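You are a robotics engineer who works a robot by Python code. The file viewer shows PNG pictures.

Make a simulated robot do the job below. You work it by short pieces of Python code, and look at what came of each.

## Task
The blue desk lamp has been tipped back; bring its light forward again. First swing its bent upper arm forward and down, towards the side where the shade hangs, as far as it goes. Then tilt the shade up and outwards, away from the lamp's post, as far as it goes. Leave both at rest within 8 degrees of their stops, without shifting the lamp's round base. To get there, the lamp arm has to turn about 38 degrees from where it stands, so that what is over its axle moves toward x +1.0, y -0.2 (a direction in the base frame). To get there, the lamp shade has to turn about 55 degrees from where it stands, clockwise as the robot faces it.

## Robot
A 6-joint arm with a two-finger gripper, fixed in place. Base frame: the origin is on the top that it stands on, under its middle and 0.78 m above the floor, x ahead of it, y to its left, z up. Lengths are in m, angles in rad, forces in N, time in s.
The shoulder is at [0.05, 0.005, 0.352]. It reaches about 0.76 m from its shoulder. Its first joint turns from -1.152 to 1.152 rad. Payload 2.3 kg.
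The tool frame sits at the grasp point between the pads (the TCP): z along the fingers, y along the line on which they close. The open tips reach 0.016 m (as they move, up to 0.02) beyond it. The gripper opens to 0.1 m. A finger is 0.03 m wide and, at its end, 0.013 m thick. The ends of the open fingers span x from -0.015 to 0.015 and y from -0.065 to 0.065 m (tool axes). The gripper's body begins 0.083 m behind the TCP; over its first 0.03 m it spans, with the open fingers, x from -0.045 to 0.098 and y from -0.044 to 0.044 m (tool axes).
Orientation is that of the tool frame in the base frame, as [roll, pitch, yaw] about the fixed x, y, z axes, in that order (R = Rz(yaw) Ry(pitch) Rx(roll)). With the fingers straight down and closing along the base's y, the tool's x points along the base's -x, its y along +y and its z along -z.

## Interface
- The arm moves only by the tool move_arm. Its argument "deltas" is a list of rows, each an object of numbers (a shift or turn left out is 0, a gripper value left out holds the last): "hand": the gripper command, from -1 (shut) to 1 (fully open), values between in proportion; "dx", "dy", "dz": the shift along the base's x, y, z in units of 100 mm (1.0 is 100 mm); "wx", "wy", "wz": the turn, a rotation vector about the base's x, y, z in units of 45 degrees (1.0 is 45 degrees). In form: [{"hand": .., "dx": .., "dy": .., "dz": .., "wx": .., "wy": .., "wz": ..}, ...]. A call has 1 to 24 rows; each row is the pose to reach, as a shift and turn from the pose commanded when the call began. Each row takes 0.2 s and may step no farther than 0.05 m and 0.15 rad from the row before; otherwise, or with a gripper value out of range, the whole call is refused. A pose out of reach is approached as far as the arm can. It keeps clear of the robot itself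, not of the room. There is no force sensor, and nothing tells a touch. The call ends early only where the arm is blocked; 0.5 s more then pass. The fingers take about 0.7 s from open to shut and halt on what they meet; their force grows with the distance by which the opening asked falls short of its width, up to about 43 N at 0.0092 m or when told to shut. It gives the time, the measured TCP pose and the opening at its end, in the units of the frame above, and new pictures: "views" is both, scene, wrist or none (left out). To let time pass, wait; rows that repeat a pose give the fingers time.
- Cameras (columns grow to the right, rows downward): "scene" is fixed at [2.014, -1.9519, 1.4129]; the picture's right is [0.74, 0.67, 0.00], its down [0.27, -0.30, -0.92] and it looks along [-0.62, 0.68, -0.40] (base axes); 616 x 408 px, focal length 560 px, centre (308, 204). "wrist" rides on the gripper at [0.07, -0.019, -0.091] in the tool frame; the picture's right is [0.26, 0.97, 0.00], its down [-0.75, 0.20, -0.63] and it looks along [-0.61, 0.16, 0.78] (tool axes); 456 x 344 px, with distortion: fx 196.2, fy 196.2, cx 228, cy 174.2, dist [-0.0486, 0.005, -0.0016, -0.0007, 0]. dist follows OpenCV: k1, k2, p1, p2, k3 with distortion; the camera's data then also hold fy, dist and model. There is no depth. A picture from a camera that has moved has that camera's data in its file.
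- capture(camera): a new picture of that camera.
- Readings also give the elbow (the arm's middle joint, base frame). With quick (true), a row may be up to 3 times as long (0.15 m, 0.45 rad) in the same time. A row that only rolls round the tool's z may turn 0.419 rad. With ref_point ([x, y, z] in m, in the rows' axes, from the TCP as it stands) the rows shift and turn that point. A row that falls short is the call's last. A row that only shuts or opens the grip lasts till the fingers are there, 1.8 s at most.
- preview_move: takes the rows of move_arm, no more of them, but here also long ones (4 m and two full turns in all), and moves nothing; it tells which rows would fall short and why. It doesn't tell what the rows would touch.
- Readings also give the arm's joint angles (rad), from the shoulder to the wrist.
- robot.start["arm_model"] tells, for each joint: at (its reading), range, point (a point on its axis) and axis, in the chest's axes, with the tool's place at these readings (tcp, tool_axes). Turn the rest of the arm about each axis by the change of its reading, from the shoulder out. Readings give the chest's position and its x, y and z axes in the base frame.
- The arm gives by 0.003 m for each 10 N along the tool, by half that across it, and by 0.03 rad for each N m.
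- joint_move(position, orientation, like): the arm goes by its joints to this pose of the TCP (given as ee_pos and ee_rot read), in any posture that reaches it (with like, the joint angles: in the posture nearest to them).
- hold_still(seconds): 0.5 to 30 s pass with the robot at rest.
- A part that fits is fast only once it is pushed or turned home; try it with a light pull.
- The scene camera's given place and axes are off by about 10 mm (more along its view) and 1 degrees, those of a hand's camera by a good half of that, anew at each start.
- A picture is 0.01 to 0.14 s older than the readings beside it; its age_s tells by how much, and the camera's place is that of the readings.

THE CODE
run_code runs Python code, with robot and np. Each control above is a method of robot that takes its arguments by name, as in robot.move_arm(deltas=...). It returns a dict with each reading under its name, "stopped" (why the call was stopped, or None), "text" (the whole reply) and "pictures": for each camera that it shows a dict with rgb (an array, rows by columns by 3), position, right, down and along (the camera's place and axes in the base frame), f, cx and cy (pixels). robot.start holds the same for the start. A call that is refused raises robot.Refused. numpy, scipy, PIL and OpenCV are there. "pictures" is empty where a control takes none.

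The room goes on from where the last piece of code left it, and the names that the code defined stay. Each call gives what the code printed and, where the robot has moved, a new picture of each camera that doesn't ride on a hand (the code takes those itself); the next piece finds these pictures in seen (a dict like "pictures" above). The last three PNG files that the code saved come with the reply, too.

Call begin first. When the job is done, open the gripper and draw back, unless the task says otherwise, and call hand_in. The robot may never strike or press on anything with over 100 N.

Request:
begin()

```text
The code runs in /workdir/runs/start0.
t: 0.0
ee_pos: [0.3307, 0.0299, 0.5036]
ee_rot: [-3.138, 0.003, 3.141]
gripper_width: 0.1
joint angles: [-0.093, 0.072, 0.0, 1.318, -0.003, 1.752, 0.093]
elbow: [0.0958, 0.0082, 0.649]
chest position: [0.0001, 0.0009, 0.3516]
chest axes: [[1.0, 0.0, 0.0], [0.0, 1.0, 0.0], [0.0, 0.0, 1.0]]
at 0 s; pictures: scene
```

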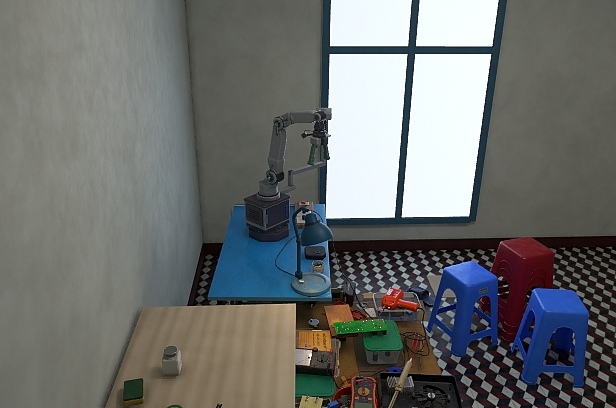

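```python
from PIL import Image
import cv2
print(robot.start.keys())
print(robot.start['arm_model'])
print(robot.start['text'])
def save(p,name,scale=2,crop=None):
    im=Image.fromarray(np.asarray(p['rgb']).astype(np.uint8))
    if crop: im=im.crop(crop)
    im=im.resize((int(im.width*scale),int(im.height*scale)),Image.LANCZOS); im.save(name)
r=robot.capture(camera='wrist'); w=r['pictures']['wrist']; print({k:v for k,v in w.items() if k!='rgb'})
save(w,'w.png',2)
r=robot.capture(camera='scene'); s=r['pictures']['scene']; print({k:v for k,v in s.items() if k!='rgb'})
save(s,'s.png',5,(220,90,380,310))
```

```text
dict_keys(['stopped', 'text', 't', 'ee_pos', 'ee_rot', 'gripper_width', 'joint angles', 'elbow', 'chest position', 'chest axes', 'pictures', 'arm_model'])
{'at': [-0.09163, 0.07103, 0.0, 1.31703, -0.00297, 1.75266, 0.09198], 'range': [[-1.11701, 1.11701], [-1.46608, 2.05949], [0.0, 0.0], [0.03491, 2.56563], [-2.86234, 2.86234], [-2.00713, 2.00713], [-3.00197, 3.00197]], 'point': [[0.0, 0.0, -0.112], [0.0498, 0.0046, 0.0], [0.0561, 0.0052, 0.0889], [0.0967, 0.0089, 0.2944], [0.1681, 0.0155, 0.3342], [0.3299, 0.0303, 0.3642], [0.33, 0.0301, 0.3012]], 'axis': [[0.0, 0.0, -1.0], [-0.0915, 0.9958, 0.0], [0.0, 0.0, 0.0], [-0.0915, 0.9958, 0.0], [0.9792, 0.09, 0.1817], [-0.091, 0.9958, -0.003], [0.0012, -0.0029, -1.0]], 'slides': [False, False, False, False, False, False, False], 'tcp': [0.3302, 0.0297, 0.1512], 'tool_axes': [[-1.0, 0.0008, -0.0012], [0.0008, 1.0, -0.0029], [0.0012, -0.0029, -1.0]]}
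t: 0.0
ee_pos: [0.3307, 0.0299, 0.5036]
ee_rot: [-3.138, 0.003, 3.141]
gripper_width: 0.1
joint angles: [-0.093, 0.072, 0.0, 1.318, -0.003, 1.752, 0.093]
elbow: [0.0958, 0.0082, 0.649]
chest position: [0.0001, 0.0009, 0.3516]
chest axes: [[1.0, 0.0, 0.0], [0.0, 1.0, 0.0], [0.0, 0.0, 1.0]]
{'position': array([0.2598, 0.0119, 0.5943]), 'right': array([-0.2573,  0.9663, -0.0035]), 'down': array([0.7501, 0.202 , 0.6297]), 'along': array([ 0.6092,  0.1595, -0.7769]), 'f': 196.2, 'cx': 228.0, 'cy': 174.2, 'fy': 196.2, 'dist': array([-0.0486,  0.005 , -0.0016, -0.0007,  0.    ]), 'model': 'radial', 'age_s': 0.14}
{'position': array([ 2.014 , -1.9519,  1.4129]), 'right': array([0.7414, 0.6711, 0.    ]), 'down': array([ 0.2679, -0.2959, -0.9169]), 'along': array([-0.6153,  0.6798, -0.3992]), 'f': 560.5, 'cx': 308.0, 'cy': 204.0, 'age_s': 0.139}
at 0 s; pictures: w.png, s.png
```

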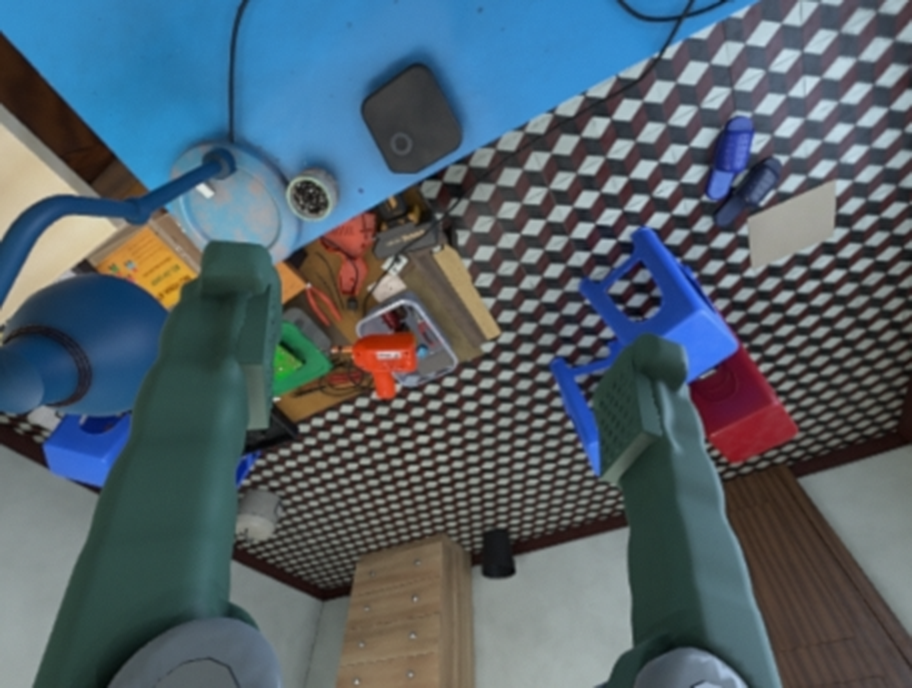

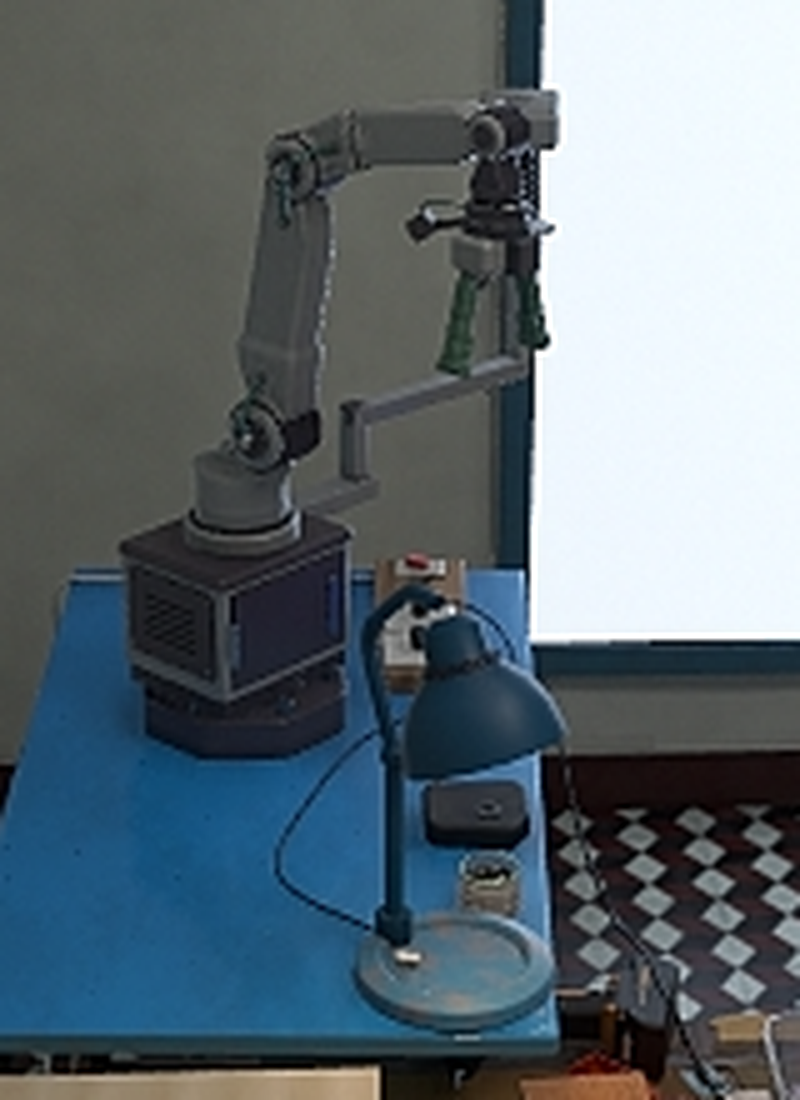

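```python
from scipy.spatial.transform import Rotation as Rot
from scipy.optimize import least_squares
np.set_printoptions(precision=4,suppress=True)
def ray(p,u,v):
    K=np.array([[p['f'],0,p['cx']],[0,p.get('fy',p['f']),p['cy']],[0,0,1.]])
    d=np.array(p.get('dist',np.zeros(5)),float)
    xy=cv2.undistortPointsIter(np.array([[[u,v]]],float),K,d,None,None,(3,100,1e-9))[0,0]
    r=xy[0]*np.array(p['right'])+xy[1]*np.array(p['down'])+np.array(p['along'])
    return np.array(p['position']),r/np.linalg.norm(r)
def proj(p,X):
    X=np.atleast_2d(X)-np.array(p['position'])
    C=np.stack([X@p['right'],X@p['down'],X@p['along']],1)
    x=C[:,0]/C[:,2]; y=C[:,1]/C[:,2]
    k1,k2,p1,p2,k3=p.get('dist',np.zeros(5))
    r2=x*x+y*y; g=1+k1*r2+k2*r2*r2+k3*r2**3
    xd=x*g+2*p1*x*y+p2*(r2+2*x*x); yd=y*g+p1*(r2+2*y*y)+2*p2*x*y
    return np.stack([p['f']*xd+p['cx'],p.get('fy',p['f'])*yd+p['cy']],1)
def onz(p,u,v,z=0):
    o,d=ray(p,u,v); return o+d*(z-o[2])/d[2]
def tri(obs):
    A=np.zeros((3,3));b=np.zeros(3)
    for p,u,v in obs:
        o,d=ray(p,u,v);M=np.eye(3)-np.outer(d,d);A+=M;b+=M@o
    X=np.linalg.solve(A,b)
    return X,[np.round(proj(p,X)[0]-[u,v],1) for p,u,v in obs]
S=lambda u,v:(s,220+u/5,90+v/5)
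W=lambda u,v:(w,u/2,v/2)
print('base c',onz(*S(457,965),0.02),onz(*W(232,200),0.02))
print('post bottom',tri([S(394,925),W(220,163)]))
print('elbow',tri([S(394,755),W(137,210)]))
print('bend',tri([S(370,635),W(45,210)]))
print('shade top',tri([S(452,625),W(10,380)]))
print('jar',tri([S(490,872),W(311,197)]))
s0=s;w0=w
```

```text
base c [ 0.5035 -0.2592  0.02  ] [ 0.5251 -0.2597  0.02  ]
post bottom (array([ 0.4537, -0.2695,  0.0472]), [array([3.3, 0.2]), array([-4.6, -5.5])])
elbow (array([ 0.452 , -0.2663,  0.2256]), [array([3.4, 0.2]), array([-7.1, -6.8])])
bend (array([ 0.412 , -0.2571,  0.3304]), [array([3. , 0.5]), array([-10.5,  -8.2])])
shade top (array([ 0.5323, -0.2798,  0.3885]), [array([ 3. , -0.2]), array([-8.4, -5.9])])
jar (array([ 0.4647, -0.1453,  0.0589]), [array([ 3.1, -0.3]), array([-3.6, -5.1])])
at 0 s; pictures: none, as the robot has not moved
```

```python
def Rof(r): return Rot.from_euler('xyz',r['ee_rot']).as_matrix()
st={'p':np.array(robot.start['ee_pos']),'R':Rof(robot.start),'h':1.0,'last':robot.start}
def mkrows(poses,hand=None):
    rows=[]
    for p,R in poses:
        d=(p-st['p'])/0.1; wv=Rot.from_matrix(R@st['R'].T).as_rotvec()/(np.pi/4)
        row=dict(dx=float(d[0]),dy=float(d[1]),dz=float(d[2]),wx=float(wv[0]),wy=float(wv[1]),wz=float(wv[2]))
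        if hand is not None: row['hand']=float(hand)
        rows.append(row)
    return rows
def interp(p0,R0,p1,R1,step=0.03,ang=0.1):
    rv=Rot.from_matrix(R1@R0.T).as_rotvec()
    n=int(max(1,np.ceil(np.linalg.norm(p1-p0)/step),np.ceil(np.linalg.norm(rv)/ang)))
    return [(p0+(p1-p0)*k/n,Rot.from_rotvec(rv*k/n).as_matrix()@R0) for k in range(1,n+1)]
def report(r):
    e=np.array(r['ee_pos'])-st['p']; er=Rot.from_matrix(Rof(r)@st['R'].T).as_rotvec()
    print('t',r['t'],'pos',r['ee_pos'],'err mm',np.round(e*1000,1),'rot err deg',np.round(np.degrees(er),2),'w',r['gripper_width'],'q',r['joint angles'],'stopped',r['stopped'])
def run(poses,hand=None,verbose=True):
    for i in range(0,len(poses),24):
        ch=poses[i:i+24]
        r=robot.move_arm(deltas=mkrows(ch,hand))
        st['last']=r
        if r['stopped']:
            print('STOPPED',r['text']); st['p']=np.array(r['ee_pos']); st['R']=Rof(r); return r
        st['p'],st['R']=ch[-1]
    if verbose: report(r)
    return r
def goto(p,R=None,hand=None,step=0.03,ang=0.1,verbose=True):
    R=st['R'] if R is None else R
    return run(interp(st['p'],st['R'],np.array(p,float),R,step,ang),hand,verbose)
def prev(p,R):
    ps=interp(st['p'],st['R'],np.array(p,float),R,0.08,0.25)
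    r=robot.preview_move(deltas=mkrows(ps)); print(r['text']); return r
def Rtool(z,x):
    z=np.array(z,float);z/=np.linalg.norm(z);x=np.array(x,float);x-=z*(x@z);x/=np.linalg.norm(x)
    return np.stack([x,np.cross(z,x),z],1)
pics={}
def snap(name,rot=True,scale=2):
    r=robot.capture(camera='wrist'); p=r['pictures']['wrist']; p['ee_pos']=np.array(st['last']['ee_pos']); p['R']=Rof(st['last']); pics[name]=p
    im=Image.fromarray(np.asarray(p['rgb']).astype(np.uint8))
    im=im.resize((im.width*scale,im.height*scale),Image.LANCZOS)
    if rot: im=im.rotate(180)
    im.save(name+'.png'); return p
w0['ee_pos']=st['p'].copy(); w0['R']=st['R'].copy(); pics['w0']=w0
R1=Rtool([0,0,-1],[-0.3,1,0])
prev([0.40,-0.02,0.48],R1)
```

```text
every row is in reach
at 0 s; pictures: scene
```

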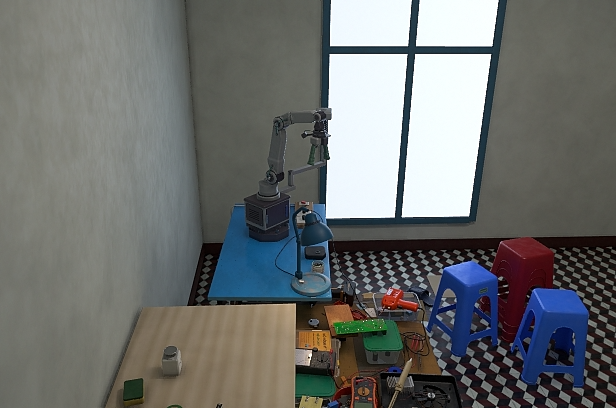

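```python
goto([0.42,-0.05,0.46],R1); snap('v1')
```

```text
t 3.0 pos [0.4188, -0.0511, 0.4591] err mm [-1.2 -1.1 -0.9] rot err deg [0.05 0.05 0.04] w 0.1 q [0.12, 0.382, 0.0, 1.072, 0.002, 1.691, 1.159] stopped None
at 3 s; pictures: scene, v1.png
```

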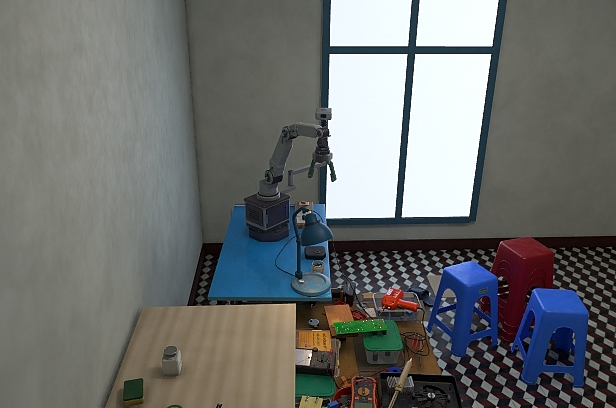

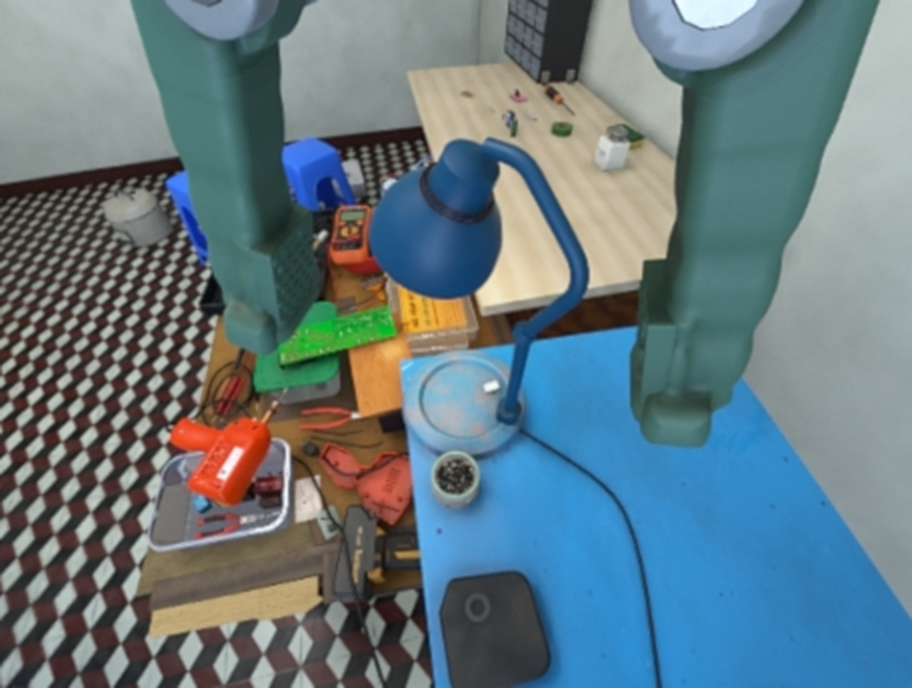

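```python
camT=np.array([0.07,-0.019,-0.091])
cR=np.array([[0.26,0.97,0],[-0.75,0.20,-0.63],[-0.61,0.16,0.78]]).T
cR=st['R'].T@np.stack([pics['v1']['right'],pics['v1']['down'],pics['v1']['along']],1)
u_,_,vt=np.linalg.svd(cR);cR=u_@vt; print(cR.T)
def look(c,tgt,roll=0):
    c=np.array(c,float);a=np.array(tgt)-c;a/=np.linalg.norm(a)
    dn=np.array([0,0,1.]);dn-=a*(dn@a);dn/=np.linalg.norm(dn)
    C=np.stack([np.cross(dn,a),dn,a],1)
    C=Rot.from_rotvec(a*roll).as_matrix()@C
    R=C@cR.T
    return c-R@camT,R
for c,t in [((0.52,0.0,0.36),(0.47,-0.27,0.30)),((0.34,-0.02,0.36),(0.47,-0.27,0.30)),((0.62,-0.03,0.38),(0.47,-0.27,0.30))]:
    p,R=look(c,t);print(p,R[:,2]);prev(p,R)
```

```text
[[ 0.2581  0.9661  0.0027]
 [-0.7521  0.2027 -0.627 ]
 [-0.6063  0.1598  0.779 ]]
[ 0.4998 -0.1118  0.3346] [-0.1116 -0.6172 -0.7789]
every row is in reach
[ 0.3929 -0.1206  0.3352] [ 0.2937 -0.5589 -0.7755]
every row is in reach
[ 0.5612 -0.1251  0.3478] [-0.3046 -0.4925 -0.8153]
would fall short: row 5, 6 (row 5: joint 5 at its end (1 is at the shoulder); short by 0.033 m and 0.209 rad; no clear posture reaches the last pose from here; it does with the tool turned by [0.035, -0.454, 0.262] rad about the base axes)
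at 3 s; pictures: scene
```

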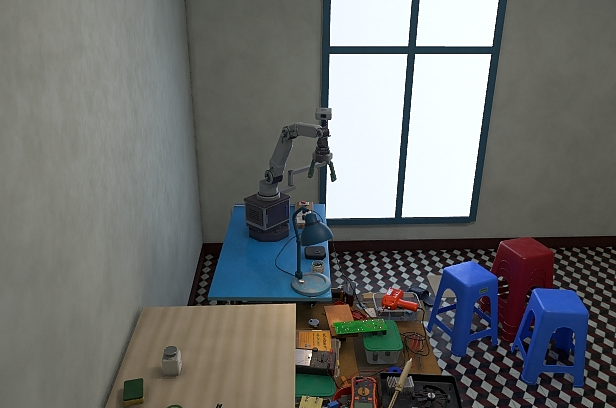

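```python
p,R=look((0.52,0.015,0.36),(0.47,-0.27,0.28));goto(p,R);snap('v2',scale=3)
p,R=look((0.34,-0.02,0.36),(0.47,-0.27,0.28));goto(p,R);snap('v3',scale=3)
```

```text
t 5.5 pos [0.5005, -0.097, 0.3276] err mm [-0.7 -1.6 -0.9] rot err deg [ 0.19 -0.19  0.09] w 0.1 q [-0.049, 0.801, 0.0, 1.037, -0.604, 1.475, 2.169] stopped None
t 7.3 pos [0.3905, -0.1168, 0.3265] err mm [-1.5  2.1 -1.2] rot err deg [ 0.13 -0.47  0.44] w 0.1 q [0.028, 0.187, 0.0, 2.098, -0.866, 0.716, 1.951] stopped None
at 7 s; pictures: scene, v2.png, v3.png
```

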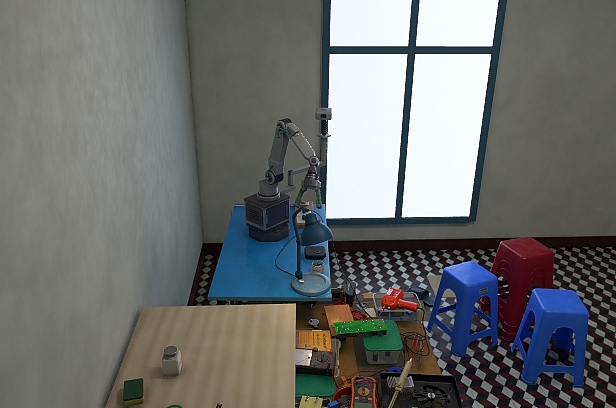

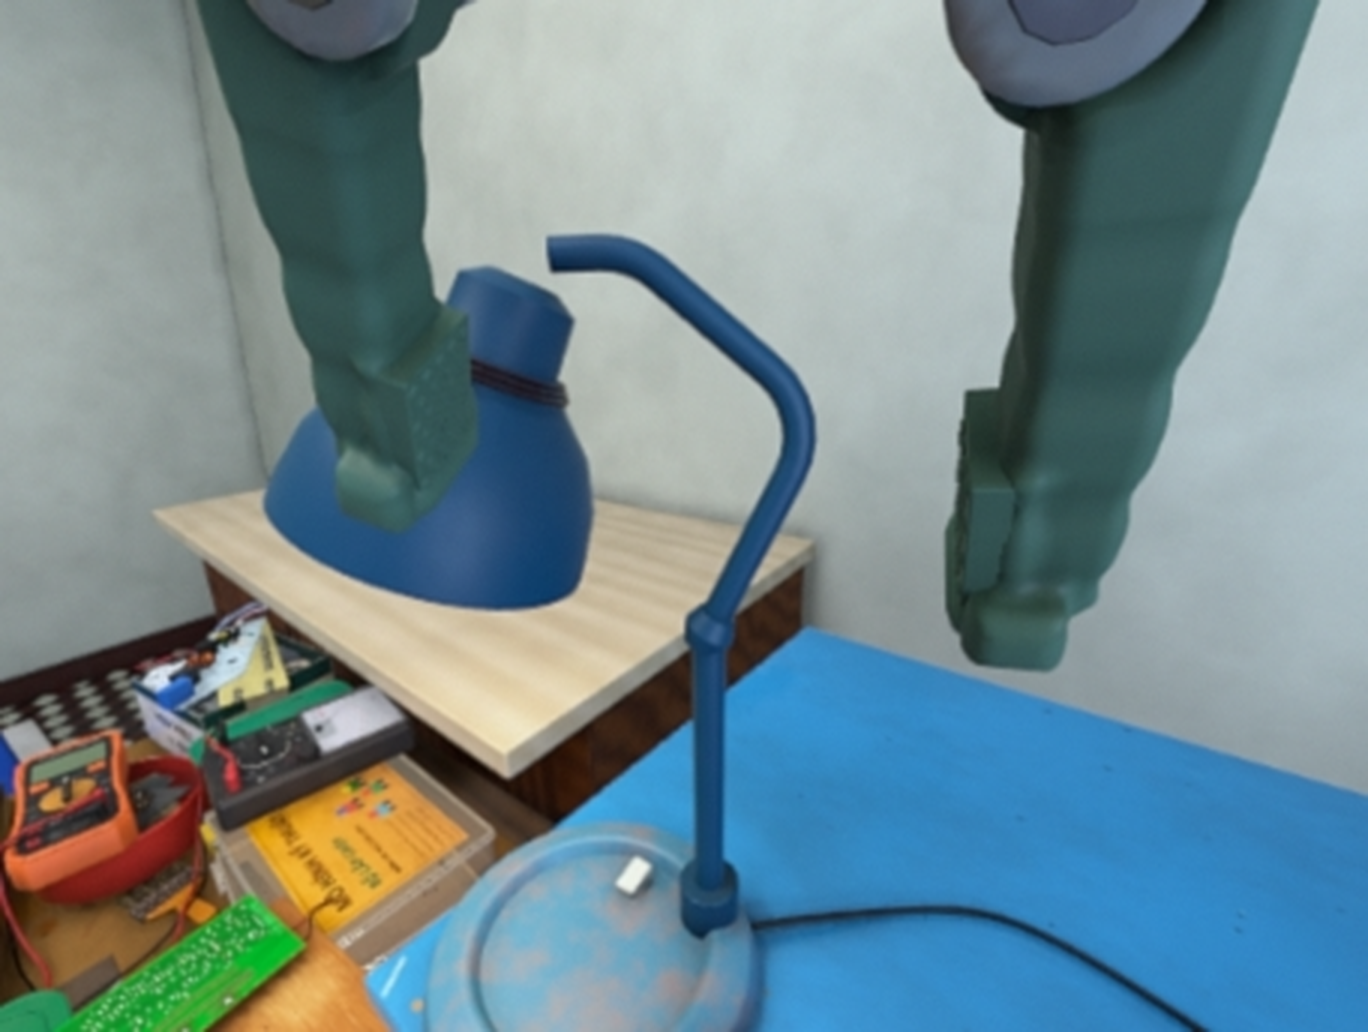

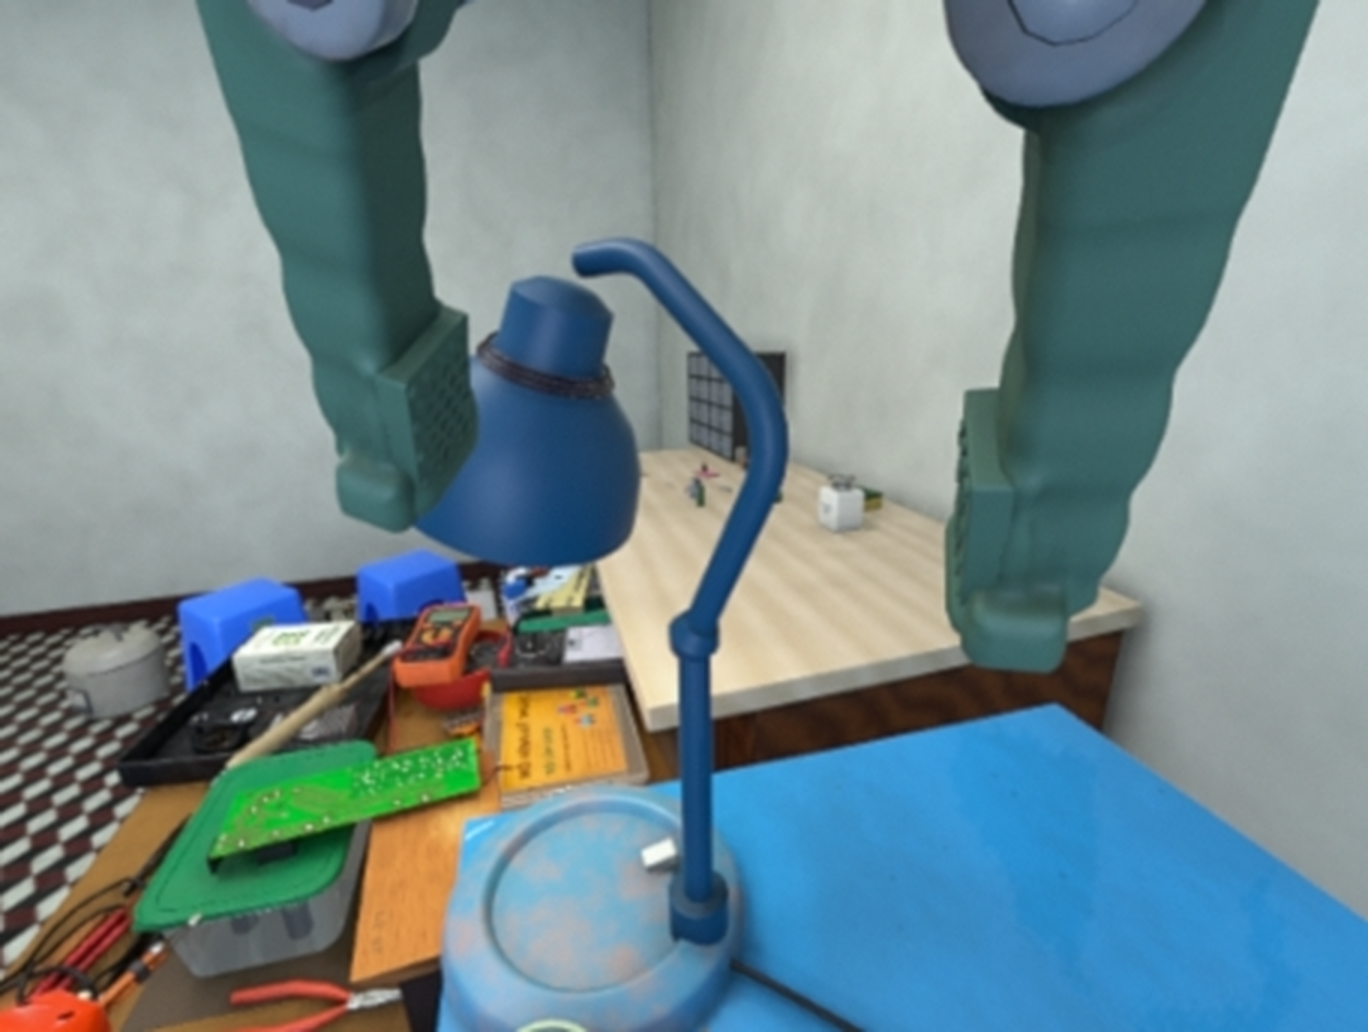

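```python
def O(n,U,V,k=3): return (pics[n],456-U/k,344-V/k)
hinge=tri([O('v1',523,331,2),O('v2',709,629),O('v3',694,634),W(137,210)]);print('hinge',hinge)
print('tip',tri([O('v1',487,146,2),O('v2',550,254),O('v3',579,262)]))
print('postbot',tri([O('v1',510,405,2),O('v2',710,882),O('v3',698,895)]))
print('switch',tri([O('v1',492,386,2),O('v2',634,875),O('v3',659,853)]))
print('shadetop',tri([O('v1',470,153,2),O('v2',520,285),O('v3',563,290)]))
for n in ['v2','v3']:
    im=Image.open(n+'.png').crop((400,180,900,720)).resize((1000,1080),Image.LANCZOS);im.save(n+'c.png')
```

```text
hinge (array([ 0.4629, -0.2598,  0.2192]), [array([ 0.2, -1.9]), array([2.1, 1.4]), array([0.4, 1.6]), array([-0.2, -1.7])])
tip (array([ 0.5317, -0.2757,  0.4016]), [array([ 1.3, -0.8]), array([0.4, 0.2]), array([-1.8,  0.7])])
postbot (array([ 0.4603, -0.2648,  0.0434]), [array([ 0.4, -2.7]), array([2.2, 1.9]), array([-1.4,  1.9])])
switch (array([ 0.504 , -0.2922,  0.0269]), [array([ 0.5, -1.5]), array([1.3, 1.5]), array([-1.2,  0.7])])
shadetop (array([ 0.5474, -0.2798,  0.3891]), [array([ 0.1, -1.3]), array([1.4, 0.7]), array([-1.1,  0.7])])
at 7 s; pictures: v2c.png, v3c.png
```

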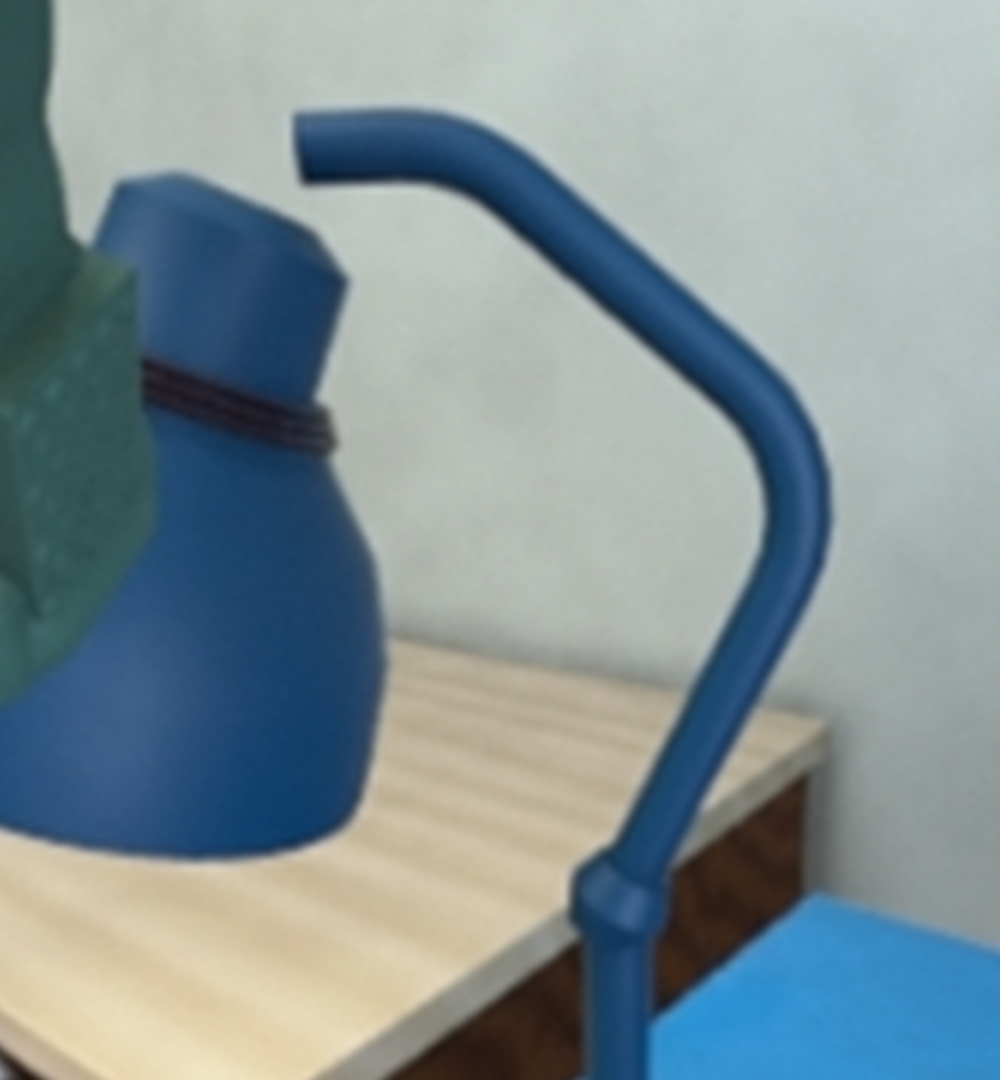

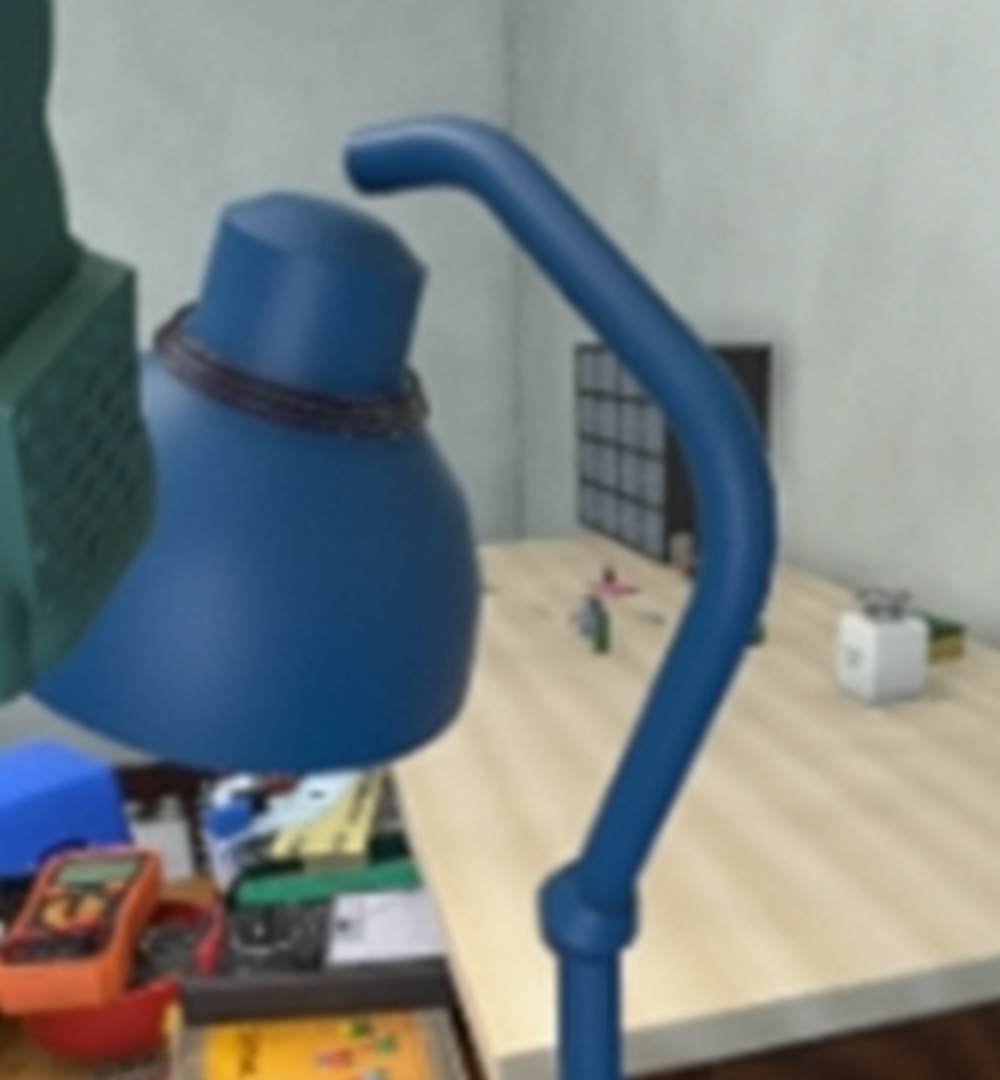

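```python
cands=[((0.27,-0.10,0.46),(0.48,-0.27,0.25)),((0.23,-0.215,0.52),(0.48,-0.265,0.25)),((0.25,-0.33,0.52),(0.48,-0.265,0.25)),((0.38,-0.245,0.62),(0.52,-0.27,0.25))]
for c,t in cands:
    p,R=look(c,t);print(p,R[:,2]);prev(p,R)
```

```text
[ 0.3415 -0.1572  0.3881] [ 0.1807 -0.1428 -0.9731]
every row is in reach
[ 0.308  -0.2301  0.435 ] [ 0.0779 -0.0128 -0.9969]
every row is in reach
[ 0.3237 -0.3086  0.4325] [ 0.0443  0.0153 -0.9989]
every row is in reach
[ 0.4207 -0.2517  0.5112] [-0.3006  0.0564 -0.9521]
would fall short: row 5, 6 (row 5: joint 5 at its end (1 is at the shoulder); short by 0.023 m and 0.122 rad; no clear posture reaches the last pose from here)
at 7 s; pictures: scene
```

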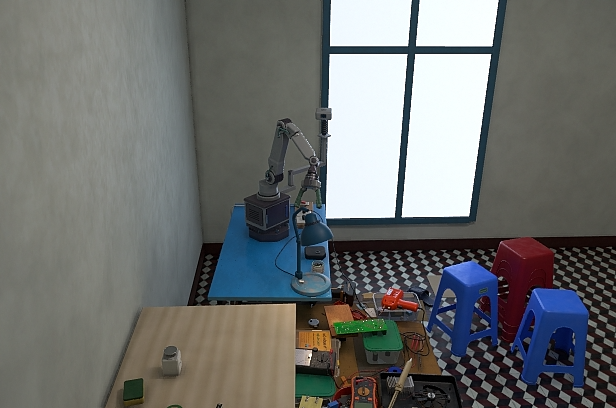

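```python
for i,(c,t) in enumerate(cands[:3]):
    p,R=look(c,t);goto(p,R);robot.hold_still(seconds=0.5);snap('v%d'%(4+i),scale=3)
```

```text
t 9.0 pos [0.3411, -0.1562, 0.3863] err mm [-0.4  1.  -1.8] rot err deg [ 0.24 -0.37  0.27] w 0.1 q [0.401, 0.042, 0.0, 1.855, -0.063, 1.016, 0.564] stopped None
t 11.0 pos [0.3078, -0.2314, 0.4351] err mm [-0.2 -1.3  0.1] rot err deg [0.2  0.07 0.16] w 0.1 q [0.667, 0.171, 0.0, 1.477, 0.04, 1.431, -0.215] stopped None
t 12.9 pos [0.3209, -0.31, 0.4308] err mm [-2.8 -1.4 -1.7] rot err deg [0.05 0.03 0.2 ] w 0.1 q [0.787, 0.442, 0.0, 1.093, 0.042, 1.588, -0.803] stopped None
at 13 s; pictures: scene, v4.png, v5.png, v6.png
```

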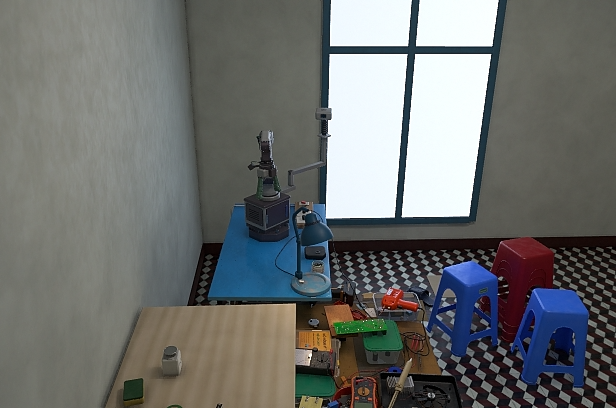

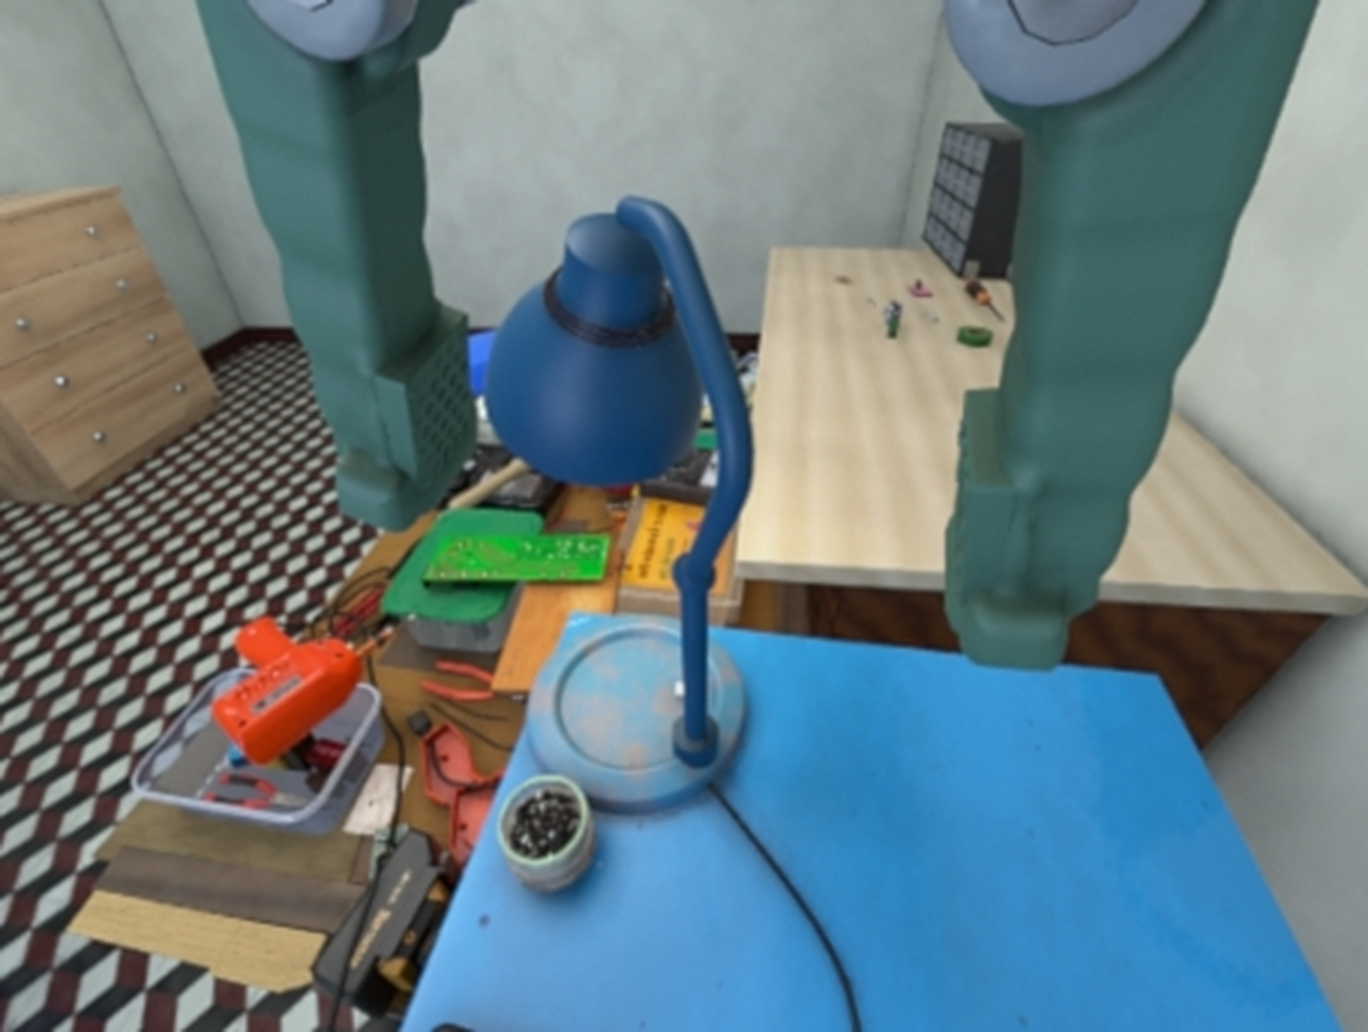

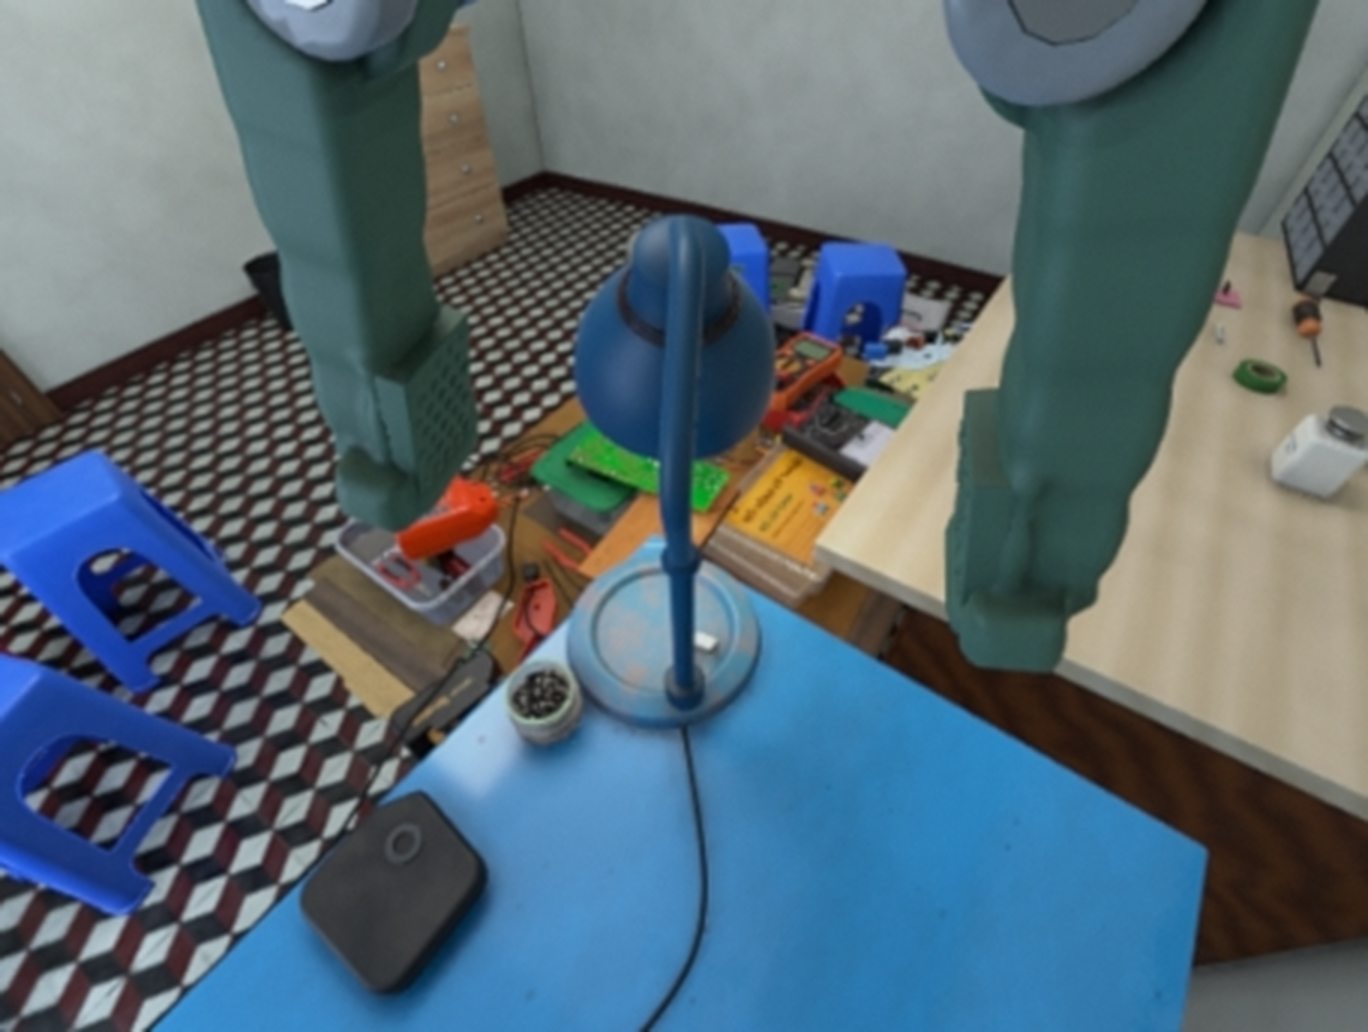

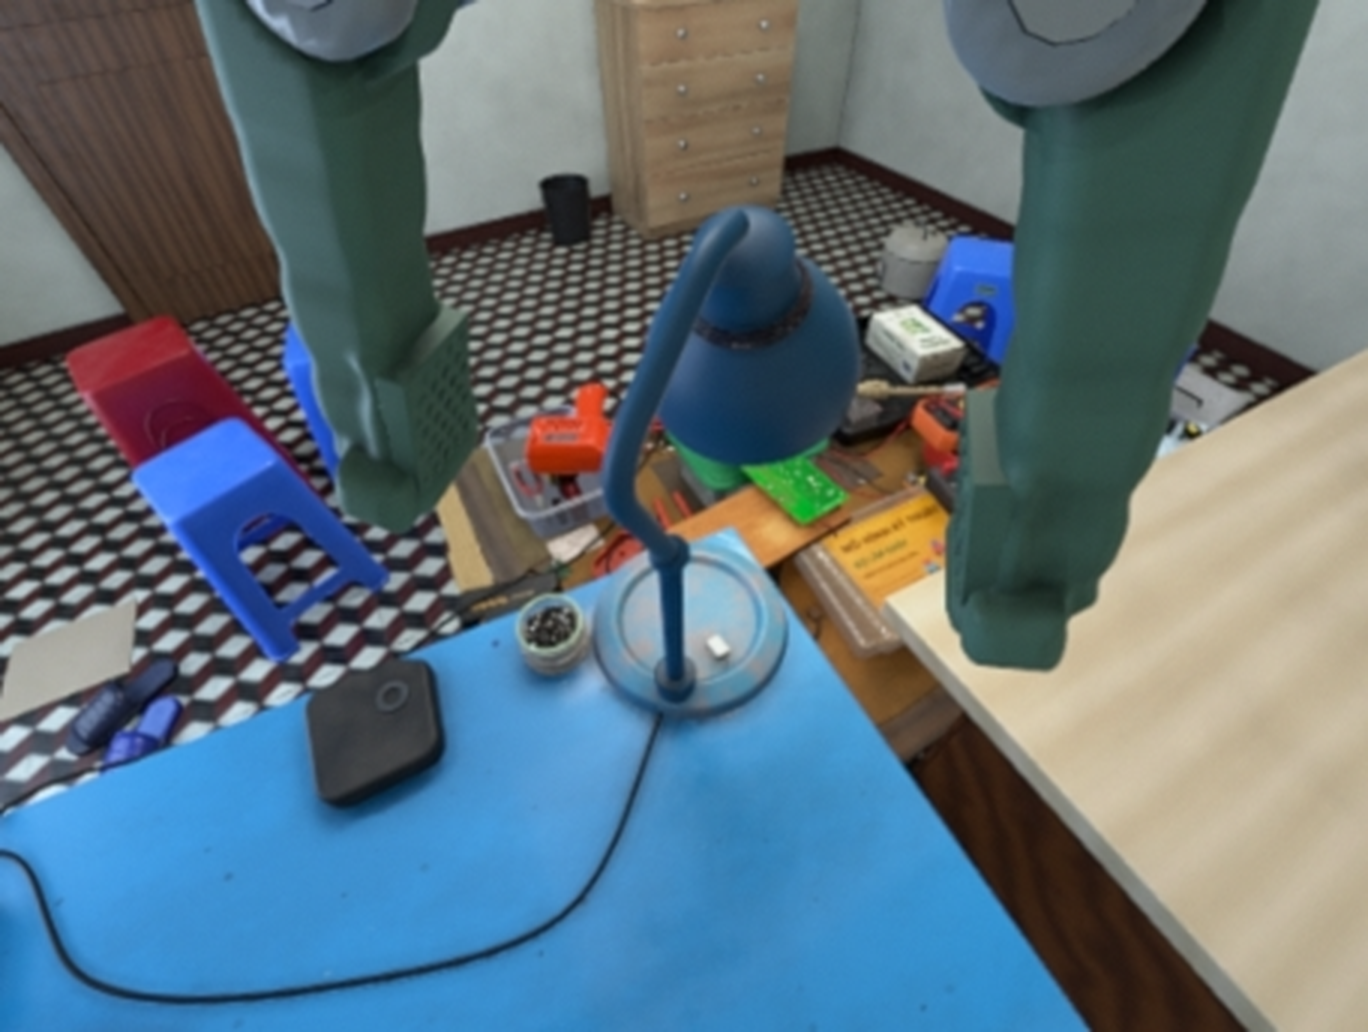

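```python
names=['w0','v1','v2','v3','v4','v5','v6']
sift=cv2.SIFT_create(contrastThreshold=0.02)
def fingermask():
    m=np.full((1032,1368),255,np.uint8)
    cv2.fillPoly(m,[np.array([(180,0),(490,0),(435,80),(445,290),(485,310),(490,460),(410,545),(325,520),(260,280)]),np.array([(930,0),(1335,0),(1190,380),(1140,570),(1075,685),(950,680),(935,560),(950,380),(995,370),(1010,130)])],0)
    return m[::-1,::-1].copy()
FM=fingermask()
feat={}
for n in names:
    g=cv2.cvtColor(cv2.resize(np.asarray(pics[n]['rgb']).astype(np.uint8),None,fx=3,fy=3,interpolation=cv2.INTER_CUBIC),cv2.COLOR_RGB2GRAY)
    k,d=sift.detectAndCompute(g,FM); feat[n]=(np.array([(np.array(x.pt)+0.25)/3 for x in k]),d)
tracks=[]
bf=cv2.BFMatcher()
for i,a in enumerate(names):
    for b in names[i+1:]:
        ms=bf.knnMatch(feat[a][1],feat[b][1],k=2);c=0
        for m,m2 in ms:
            if m.distance<0.72*m2.distance:
                pa=feat[a][0][m.queryIdx];pb=feat[b][0][m.trainIdx]
                X,res=tri([(pics[a],*pa),(pics[b],*pb)])
                if np.abs(res).max()<4 and (X-pics[a]['position'])@pics[a]['along']>0.1 and X[2]>-0.85 and np.linalg.norm(X)<5:
                    tracks.append(([(a,pa),(b,pb)],X));c+=1
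        print(a,b,c,end='; ')
def D(n,U,V):
    if n=='w0': return (n,np.array([U/2,V/2]))
    k=2 if n=='v1' else 3
    return (n,np.array([456-U/k,344-V/k]))
man={'corner':[D('v1',401,362),D('v3',467,819),D('v4',570,616),D('v5',650,537),D('v6',732,530)],
'corner2':[D('v2',807,628),D('v3',1057,703),D('v4',1158,675),D('v5',1207,851)],
'wood':[D('v2',507,757),D('v3',648,712),D('v4',738,563),D('v5',817,541),D('v6',886,601)],
'switch':[D('v1',492,386),D('v2',634,875),D('v3',659,853),D('v5',706,641),D('v6',718,646)],
'hinge':[D('w0',137,210),D('v1',523,331),D('v2',709,629),D('v3',694,634),D('v4',694,573),D('v5',680,558),D('v6',669,553)],
'button':[D('w0',400,144),D('v1',477,606),D('v5',403,843),D('v6',392,695)],
'jar':[D('w0',311,197),D('v1',456,474),D('v4',545,820),D('v5',541,692),D('v6',549,625)]}
for k,o in man.items(): print(k,tri([(pics[n],*uv) for n,uv in o]))
print(len(tracks))
```

```text
w0 v1 73; w0 v2 2; w0 v3 14; w0 v4 32; w0 v5 74; w0 v6 80; v1 v2 11; v1 v3 36; v1 v4 65; v1 v5 37; v1 v6 11; v2 v3 34; v2 v4 3; v2 v5 4; v2 v6 0; v3 v4 24; v3 v5 18; v3 v6 6; v4 v5 82; v4 v6 20; v5 v6 88; corner (array([ 0.6641, -0.2637,  0.0107]), [array([ 1.2, -0.8]), array([0.1, 1.6]), array([-0.6,  1. ]), array([-0.6, -0.4]), array([ 0.9, -0.9])])
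corner2 (array([ 0.2497, -0.6364,  0.0139]), [array([0.8, 1.1]), array([0.8, 0.3]), array([ 0.1, -0.9]), array([-0.1, -2.1])])
wood (array([ 0.6041, -0.4355,  0.0232]), [array([2.2, 1.7]), array([0.4, 1.6]), array([0.6, 0.1]), array([ 0.6, -2.3]), array([ 0.2, -1.7])])
switch (array([ 0.5049, -0.288 ,  0.0347]), [array([ 1.2, -1.1]), array([1.7, 2.7]), array([0.3, 2.4]), array([ 0.7, -1.3]), array([ 0.2, -1.8])])
hinge (array([ 0.4631, -0.2585,  0.2205]), [array([ 0.1, -1.2]), array([ 0.5, -1.9]), array([2.1, 1.8]), array([0.9, 2.1]), array([0.1, 0.6]), array([ 0.1, -0.8]), array([ 0., -1.])])
button (array([ 0.3818, -0.0314,  0.0446]), [array([ 0. , -1.1]), array([0.5, 0.1]), array([0.3, 0.9]), array([-0. , -0.2])])
jar (array([ 0.4757, -0.1383,  0.0559]), [array([-0.8, -0.8]), array([ 0.8, -0.6]), array([0.1, 1.4]), array([ 0.7, -0.1]), array([ 0. , -0.6])])
714
at 13 s; pictures: none, as the robot has not moved
```

```python
from scipy.sparse import lil_matrix
alltr=[t for t in tracks]+[(o,tri([(pics[n],*uv) for n,uv in o])[0]) for o in man.values()]
nman=len(man)
obs_v=[];obs_t=[];obs_xy=[];obs_w=[]
Kw=np.array([[196.2,0,228],[0,196.2,174.2],[0,0,1]]);dw=np.array(w0['dist'])
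for ti,(o,X) in enumerate(alltr):
    for n,uv in o:
        obs_v.append(names.index(n));obs_t.append(ti);obs_xy.append(cv2.undistortPointsIter(np.array([[uv]],float),Kw,dw,None,None,(3,100,1e-9))[0,0]);obs_w.append(2.0 if ti>=len(tracks) else 1.5)
obs_v=np.array(obs_v);obs_t=np.array(obs_t);obs_xy=np.array(obs_xy);obs_w=np.array(obs_w)
def Cmat(p):
    C=np.stack([p['right'],p['down'],p['along']],1);u_,_,vt=np.linalg.svd(C);return u_@vt
C0=np.array([Cmat(pics[n]) for n in names]);P0=np.array([pics[n]['position'] for n in names]);nv=len(names)
def cams(x):
    he=x[:6];pv=x[6:6+6*nv].reshape(nv,6)
    C=Rot.from_rotvec(pv[:,3:]).as_matrix()@C0@Rot.from_rotvec(he[3:]).as_matrix()
    P=P0+C0@he[:3]+pv[:,:3]
    return C,P
def res(x):
    C,P=cams(x);X=x[6+6*nv:].reshape(-1,3)
    Y=np.einsum('nij,ni->nj',C[obs_v],X[obs_t]-P[obs_v])
    r=((Y[:,:2]/Y[:,2:]-obs_xy)*196.2*obs_w[:,None]).ravel()
    pv=x[6:6+6*nv].reshape(nv,6)
    return np.r_[r,x[:3]/0.006,x[3:6]/0.01,(pv[:,:3]/0.0006).ravel(),(pv[:,3:]/0.002).ravel(),X[-nman,2]/0.001,X[-nman+1,2]/0.001]
x0=np.r_[np.zeros(6+6*nv),np.array([t[1] for t in alltr]).ravel()]
J=lil_matrix((len(res(x0)),len(x0)),dtype=int)
for i,(v,t) in enumerate(zip(obs_v,obs_t)):
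    J[2*i:2*i+2,:6]=1;J[2*i:2*i+2,6+6*v:12+6*v]=1;J[2*i:2*i+2,6+6*nv+3*t:9+6*nv+3*t]=1
J[2*len(obs_v):,:6+6*nv]=1;J[-2:,-3*nman:]=1
sol=least_squares(res,x0,jac_sparsity=J,loss='soft_l1',x_scale='jac',max_nfev=150)
print(sol.cost,sol.nfev,sol.x[:3]*1000,np.degrees(sol.x[3:6]));print(sol.x[6:6+6*nv].reshape(nv,6)*1000)
print(np.median(np.abs(sol.fun[:2*len(obs_v)]))/1.5)
print(dict(zip(man,sol.x[-3*nman:].reshape(-1,3))))
```

```text
562.0345009121504 150 [-1.3552 -7.035   8.4955] [0.3677 0.2022 0.3007]
[[ 0.0876 -0.0714  0.8354  0.4367  3.1166 -0.9   ]
 [-1.765  -0.1077  0.7231 -1.5446 -0.0557  9.1398]
 [ 0.466  -0.0855  1.1148 -1.34    0.5034  0.7096]
 [ 0.2269  0.0098 -0.5235 -0.6938 -1.6413 -3.3847]
 [-0.0806 -0.2139 -0.5508  0.0382 -0.469  -1.0025]
 [-0.4919  0.1216 -0.2642 -0.2887  0.9628  0.5287]
 [ 0.4514  0.402  -0.5762 -0.0317  3.5178  0.3892]]
0.08199718507970126
{'corner': array([ 0.6613, -0.2622,  0.    ]), 'corner2': array([ 0.2504, -0.6368, -0.0001]), 'wood': array([ 0.6007, -0.4335,  0.0129]), 'switch': array([ 0.5035, -0.287 ,  0.0245]), 'hinge': array([ 0.461, -0.258,  0.21 ]), 'button': array([ 0.3786, -0.0293,  0.0312]), 'jar': array([ 0.4738, -0.137 ,  0.0425])}
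at 13 s; pictures: none, as the robot has not moved
```

```python
def res2(x):
    r=res(x);r[-2:]=0;return r
sol2=least_squares(res2,sol.x*np.r_[np.zeros(6+6*nv),np.ones(len(x0)-6-6*nv)],jac_sparsity=J,loss='soft_l1',x_scale='jac',max_nfev=400,tr_options=dict(atol=1e-10,btol=1e-10,maxiter=500))
print(sol2.cost,sol2.nfev,sol2.x[:3]*1000,np.degrees(sol2.x[3:6]));print(dict(zip(man,sol2.x[-3*nman:].reshape(-1,3))))
def corr(p,he):
    q=dict(p);C=Cmat(p);q['position']=np.array(p['position'])+C@he[:3];C=C@Rot.from_rotvec(he[3:]).as_matrix()
    q['right'],q['down'],q['along']=C.T;return q
from PIL import ImageDraw
p=pics['v3'];im=Image.open('v3.png').convert('RGB');dr=ImageDraw.Draw(im)
for he,col in [(np.zeros(6),'red'),(sol.x[:6],'yellow')]:
    q=corr(p,he)
    for sy in(-1,1):
        pts=np.array([[-.015,.05*sy,.016],[.015,.05*sy,.016],[.015,.065*sy,.016],[-.015,.065*sy,.016],[-.015,.05*sy,.016]])
        uv=proj(q,p['ee_pos']+pts@p['R'].T);dr.line([tuple((np.array([456,344])-a)*3) for a in uv],fill=col,width=2)
im.save('chk.png')
```

```text
561.7892372503006 39 [-1.4663 -7.1044  8.7006] [0.3979 0.2273 0.299 ]
{'corner': array([ 0.6611, -0.2619, -0.0001]), 'corner2': array([ 0.2504, -0.6379, -0.0015]), 'wood': array([ 0.6009, -0.4335,  0.0122]), 'switch': array([ 0.5036, -0.287 ,  0.024 ]), 'hinge': array([ 0.461 , -0.258 ,  0.2096]), 'button': array([ 0.3785, -0.0293,  0.031 ]), 'jar': array([ 0.4737, -0.1369,  0.0421])}
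at 13 s; pictures: chk.png
```

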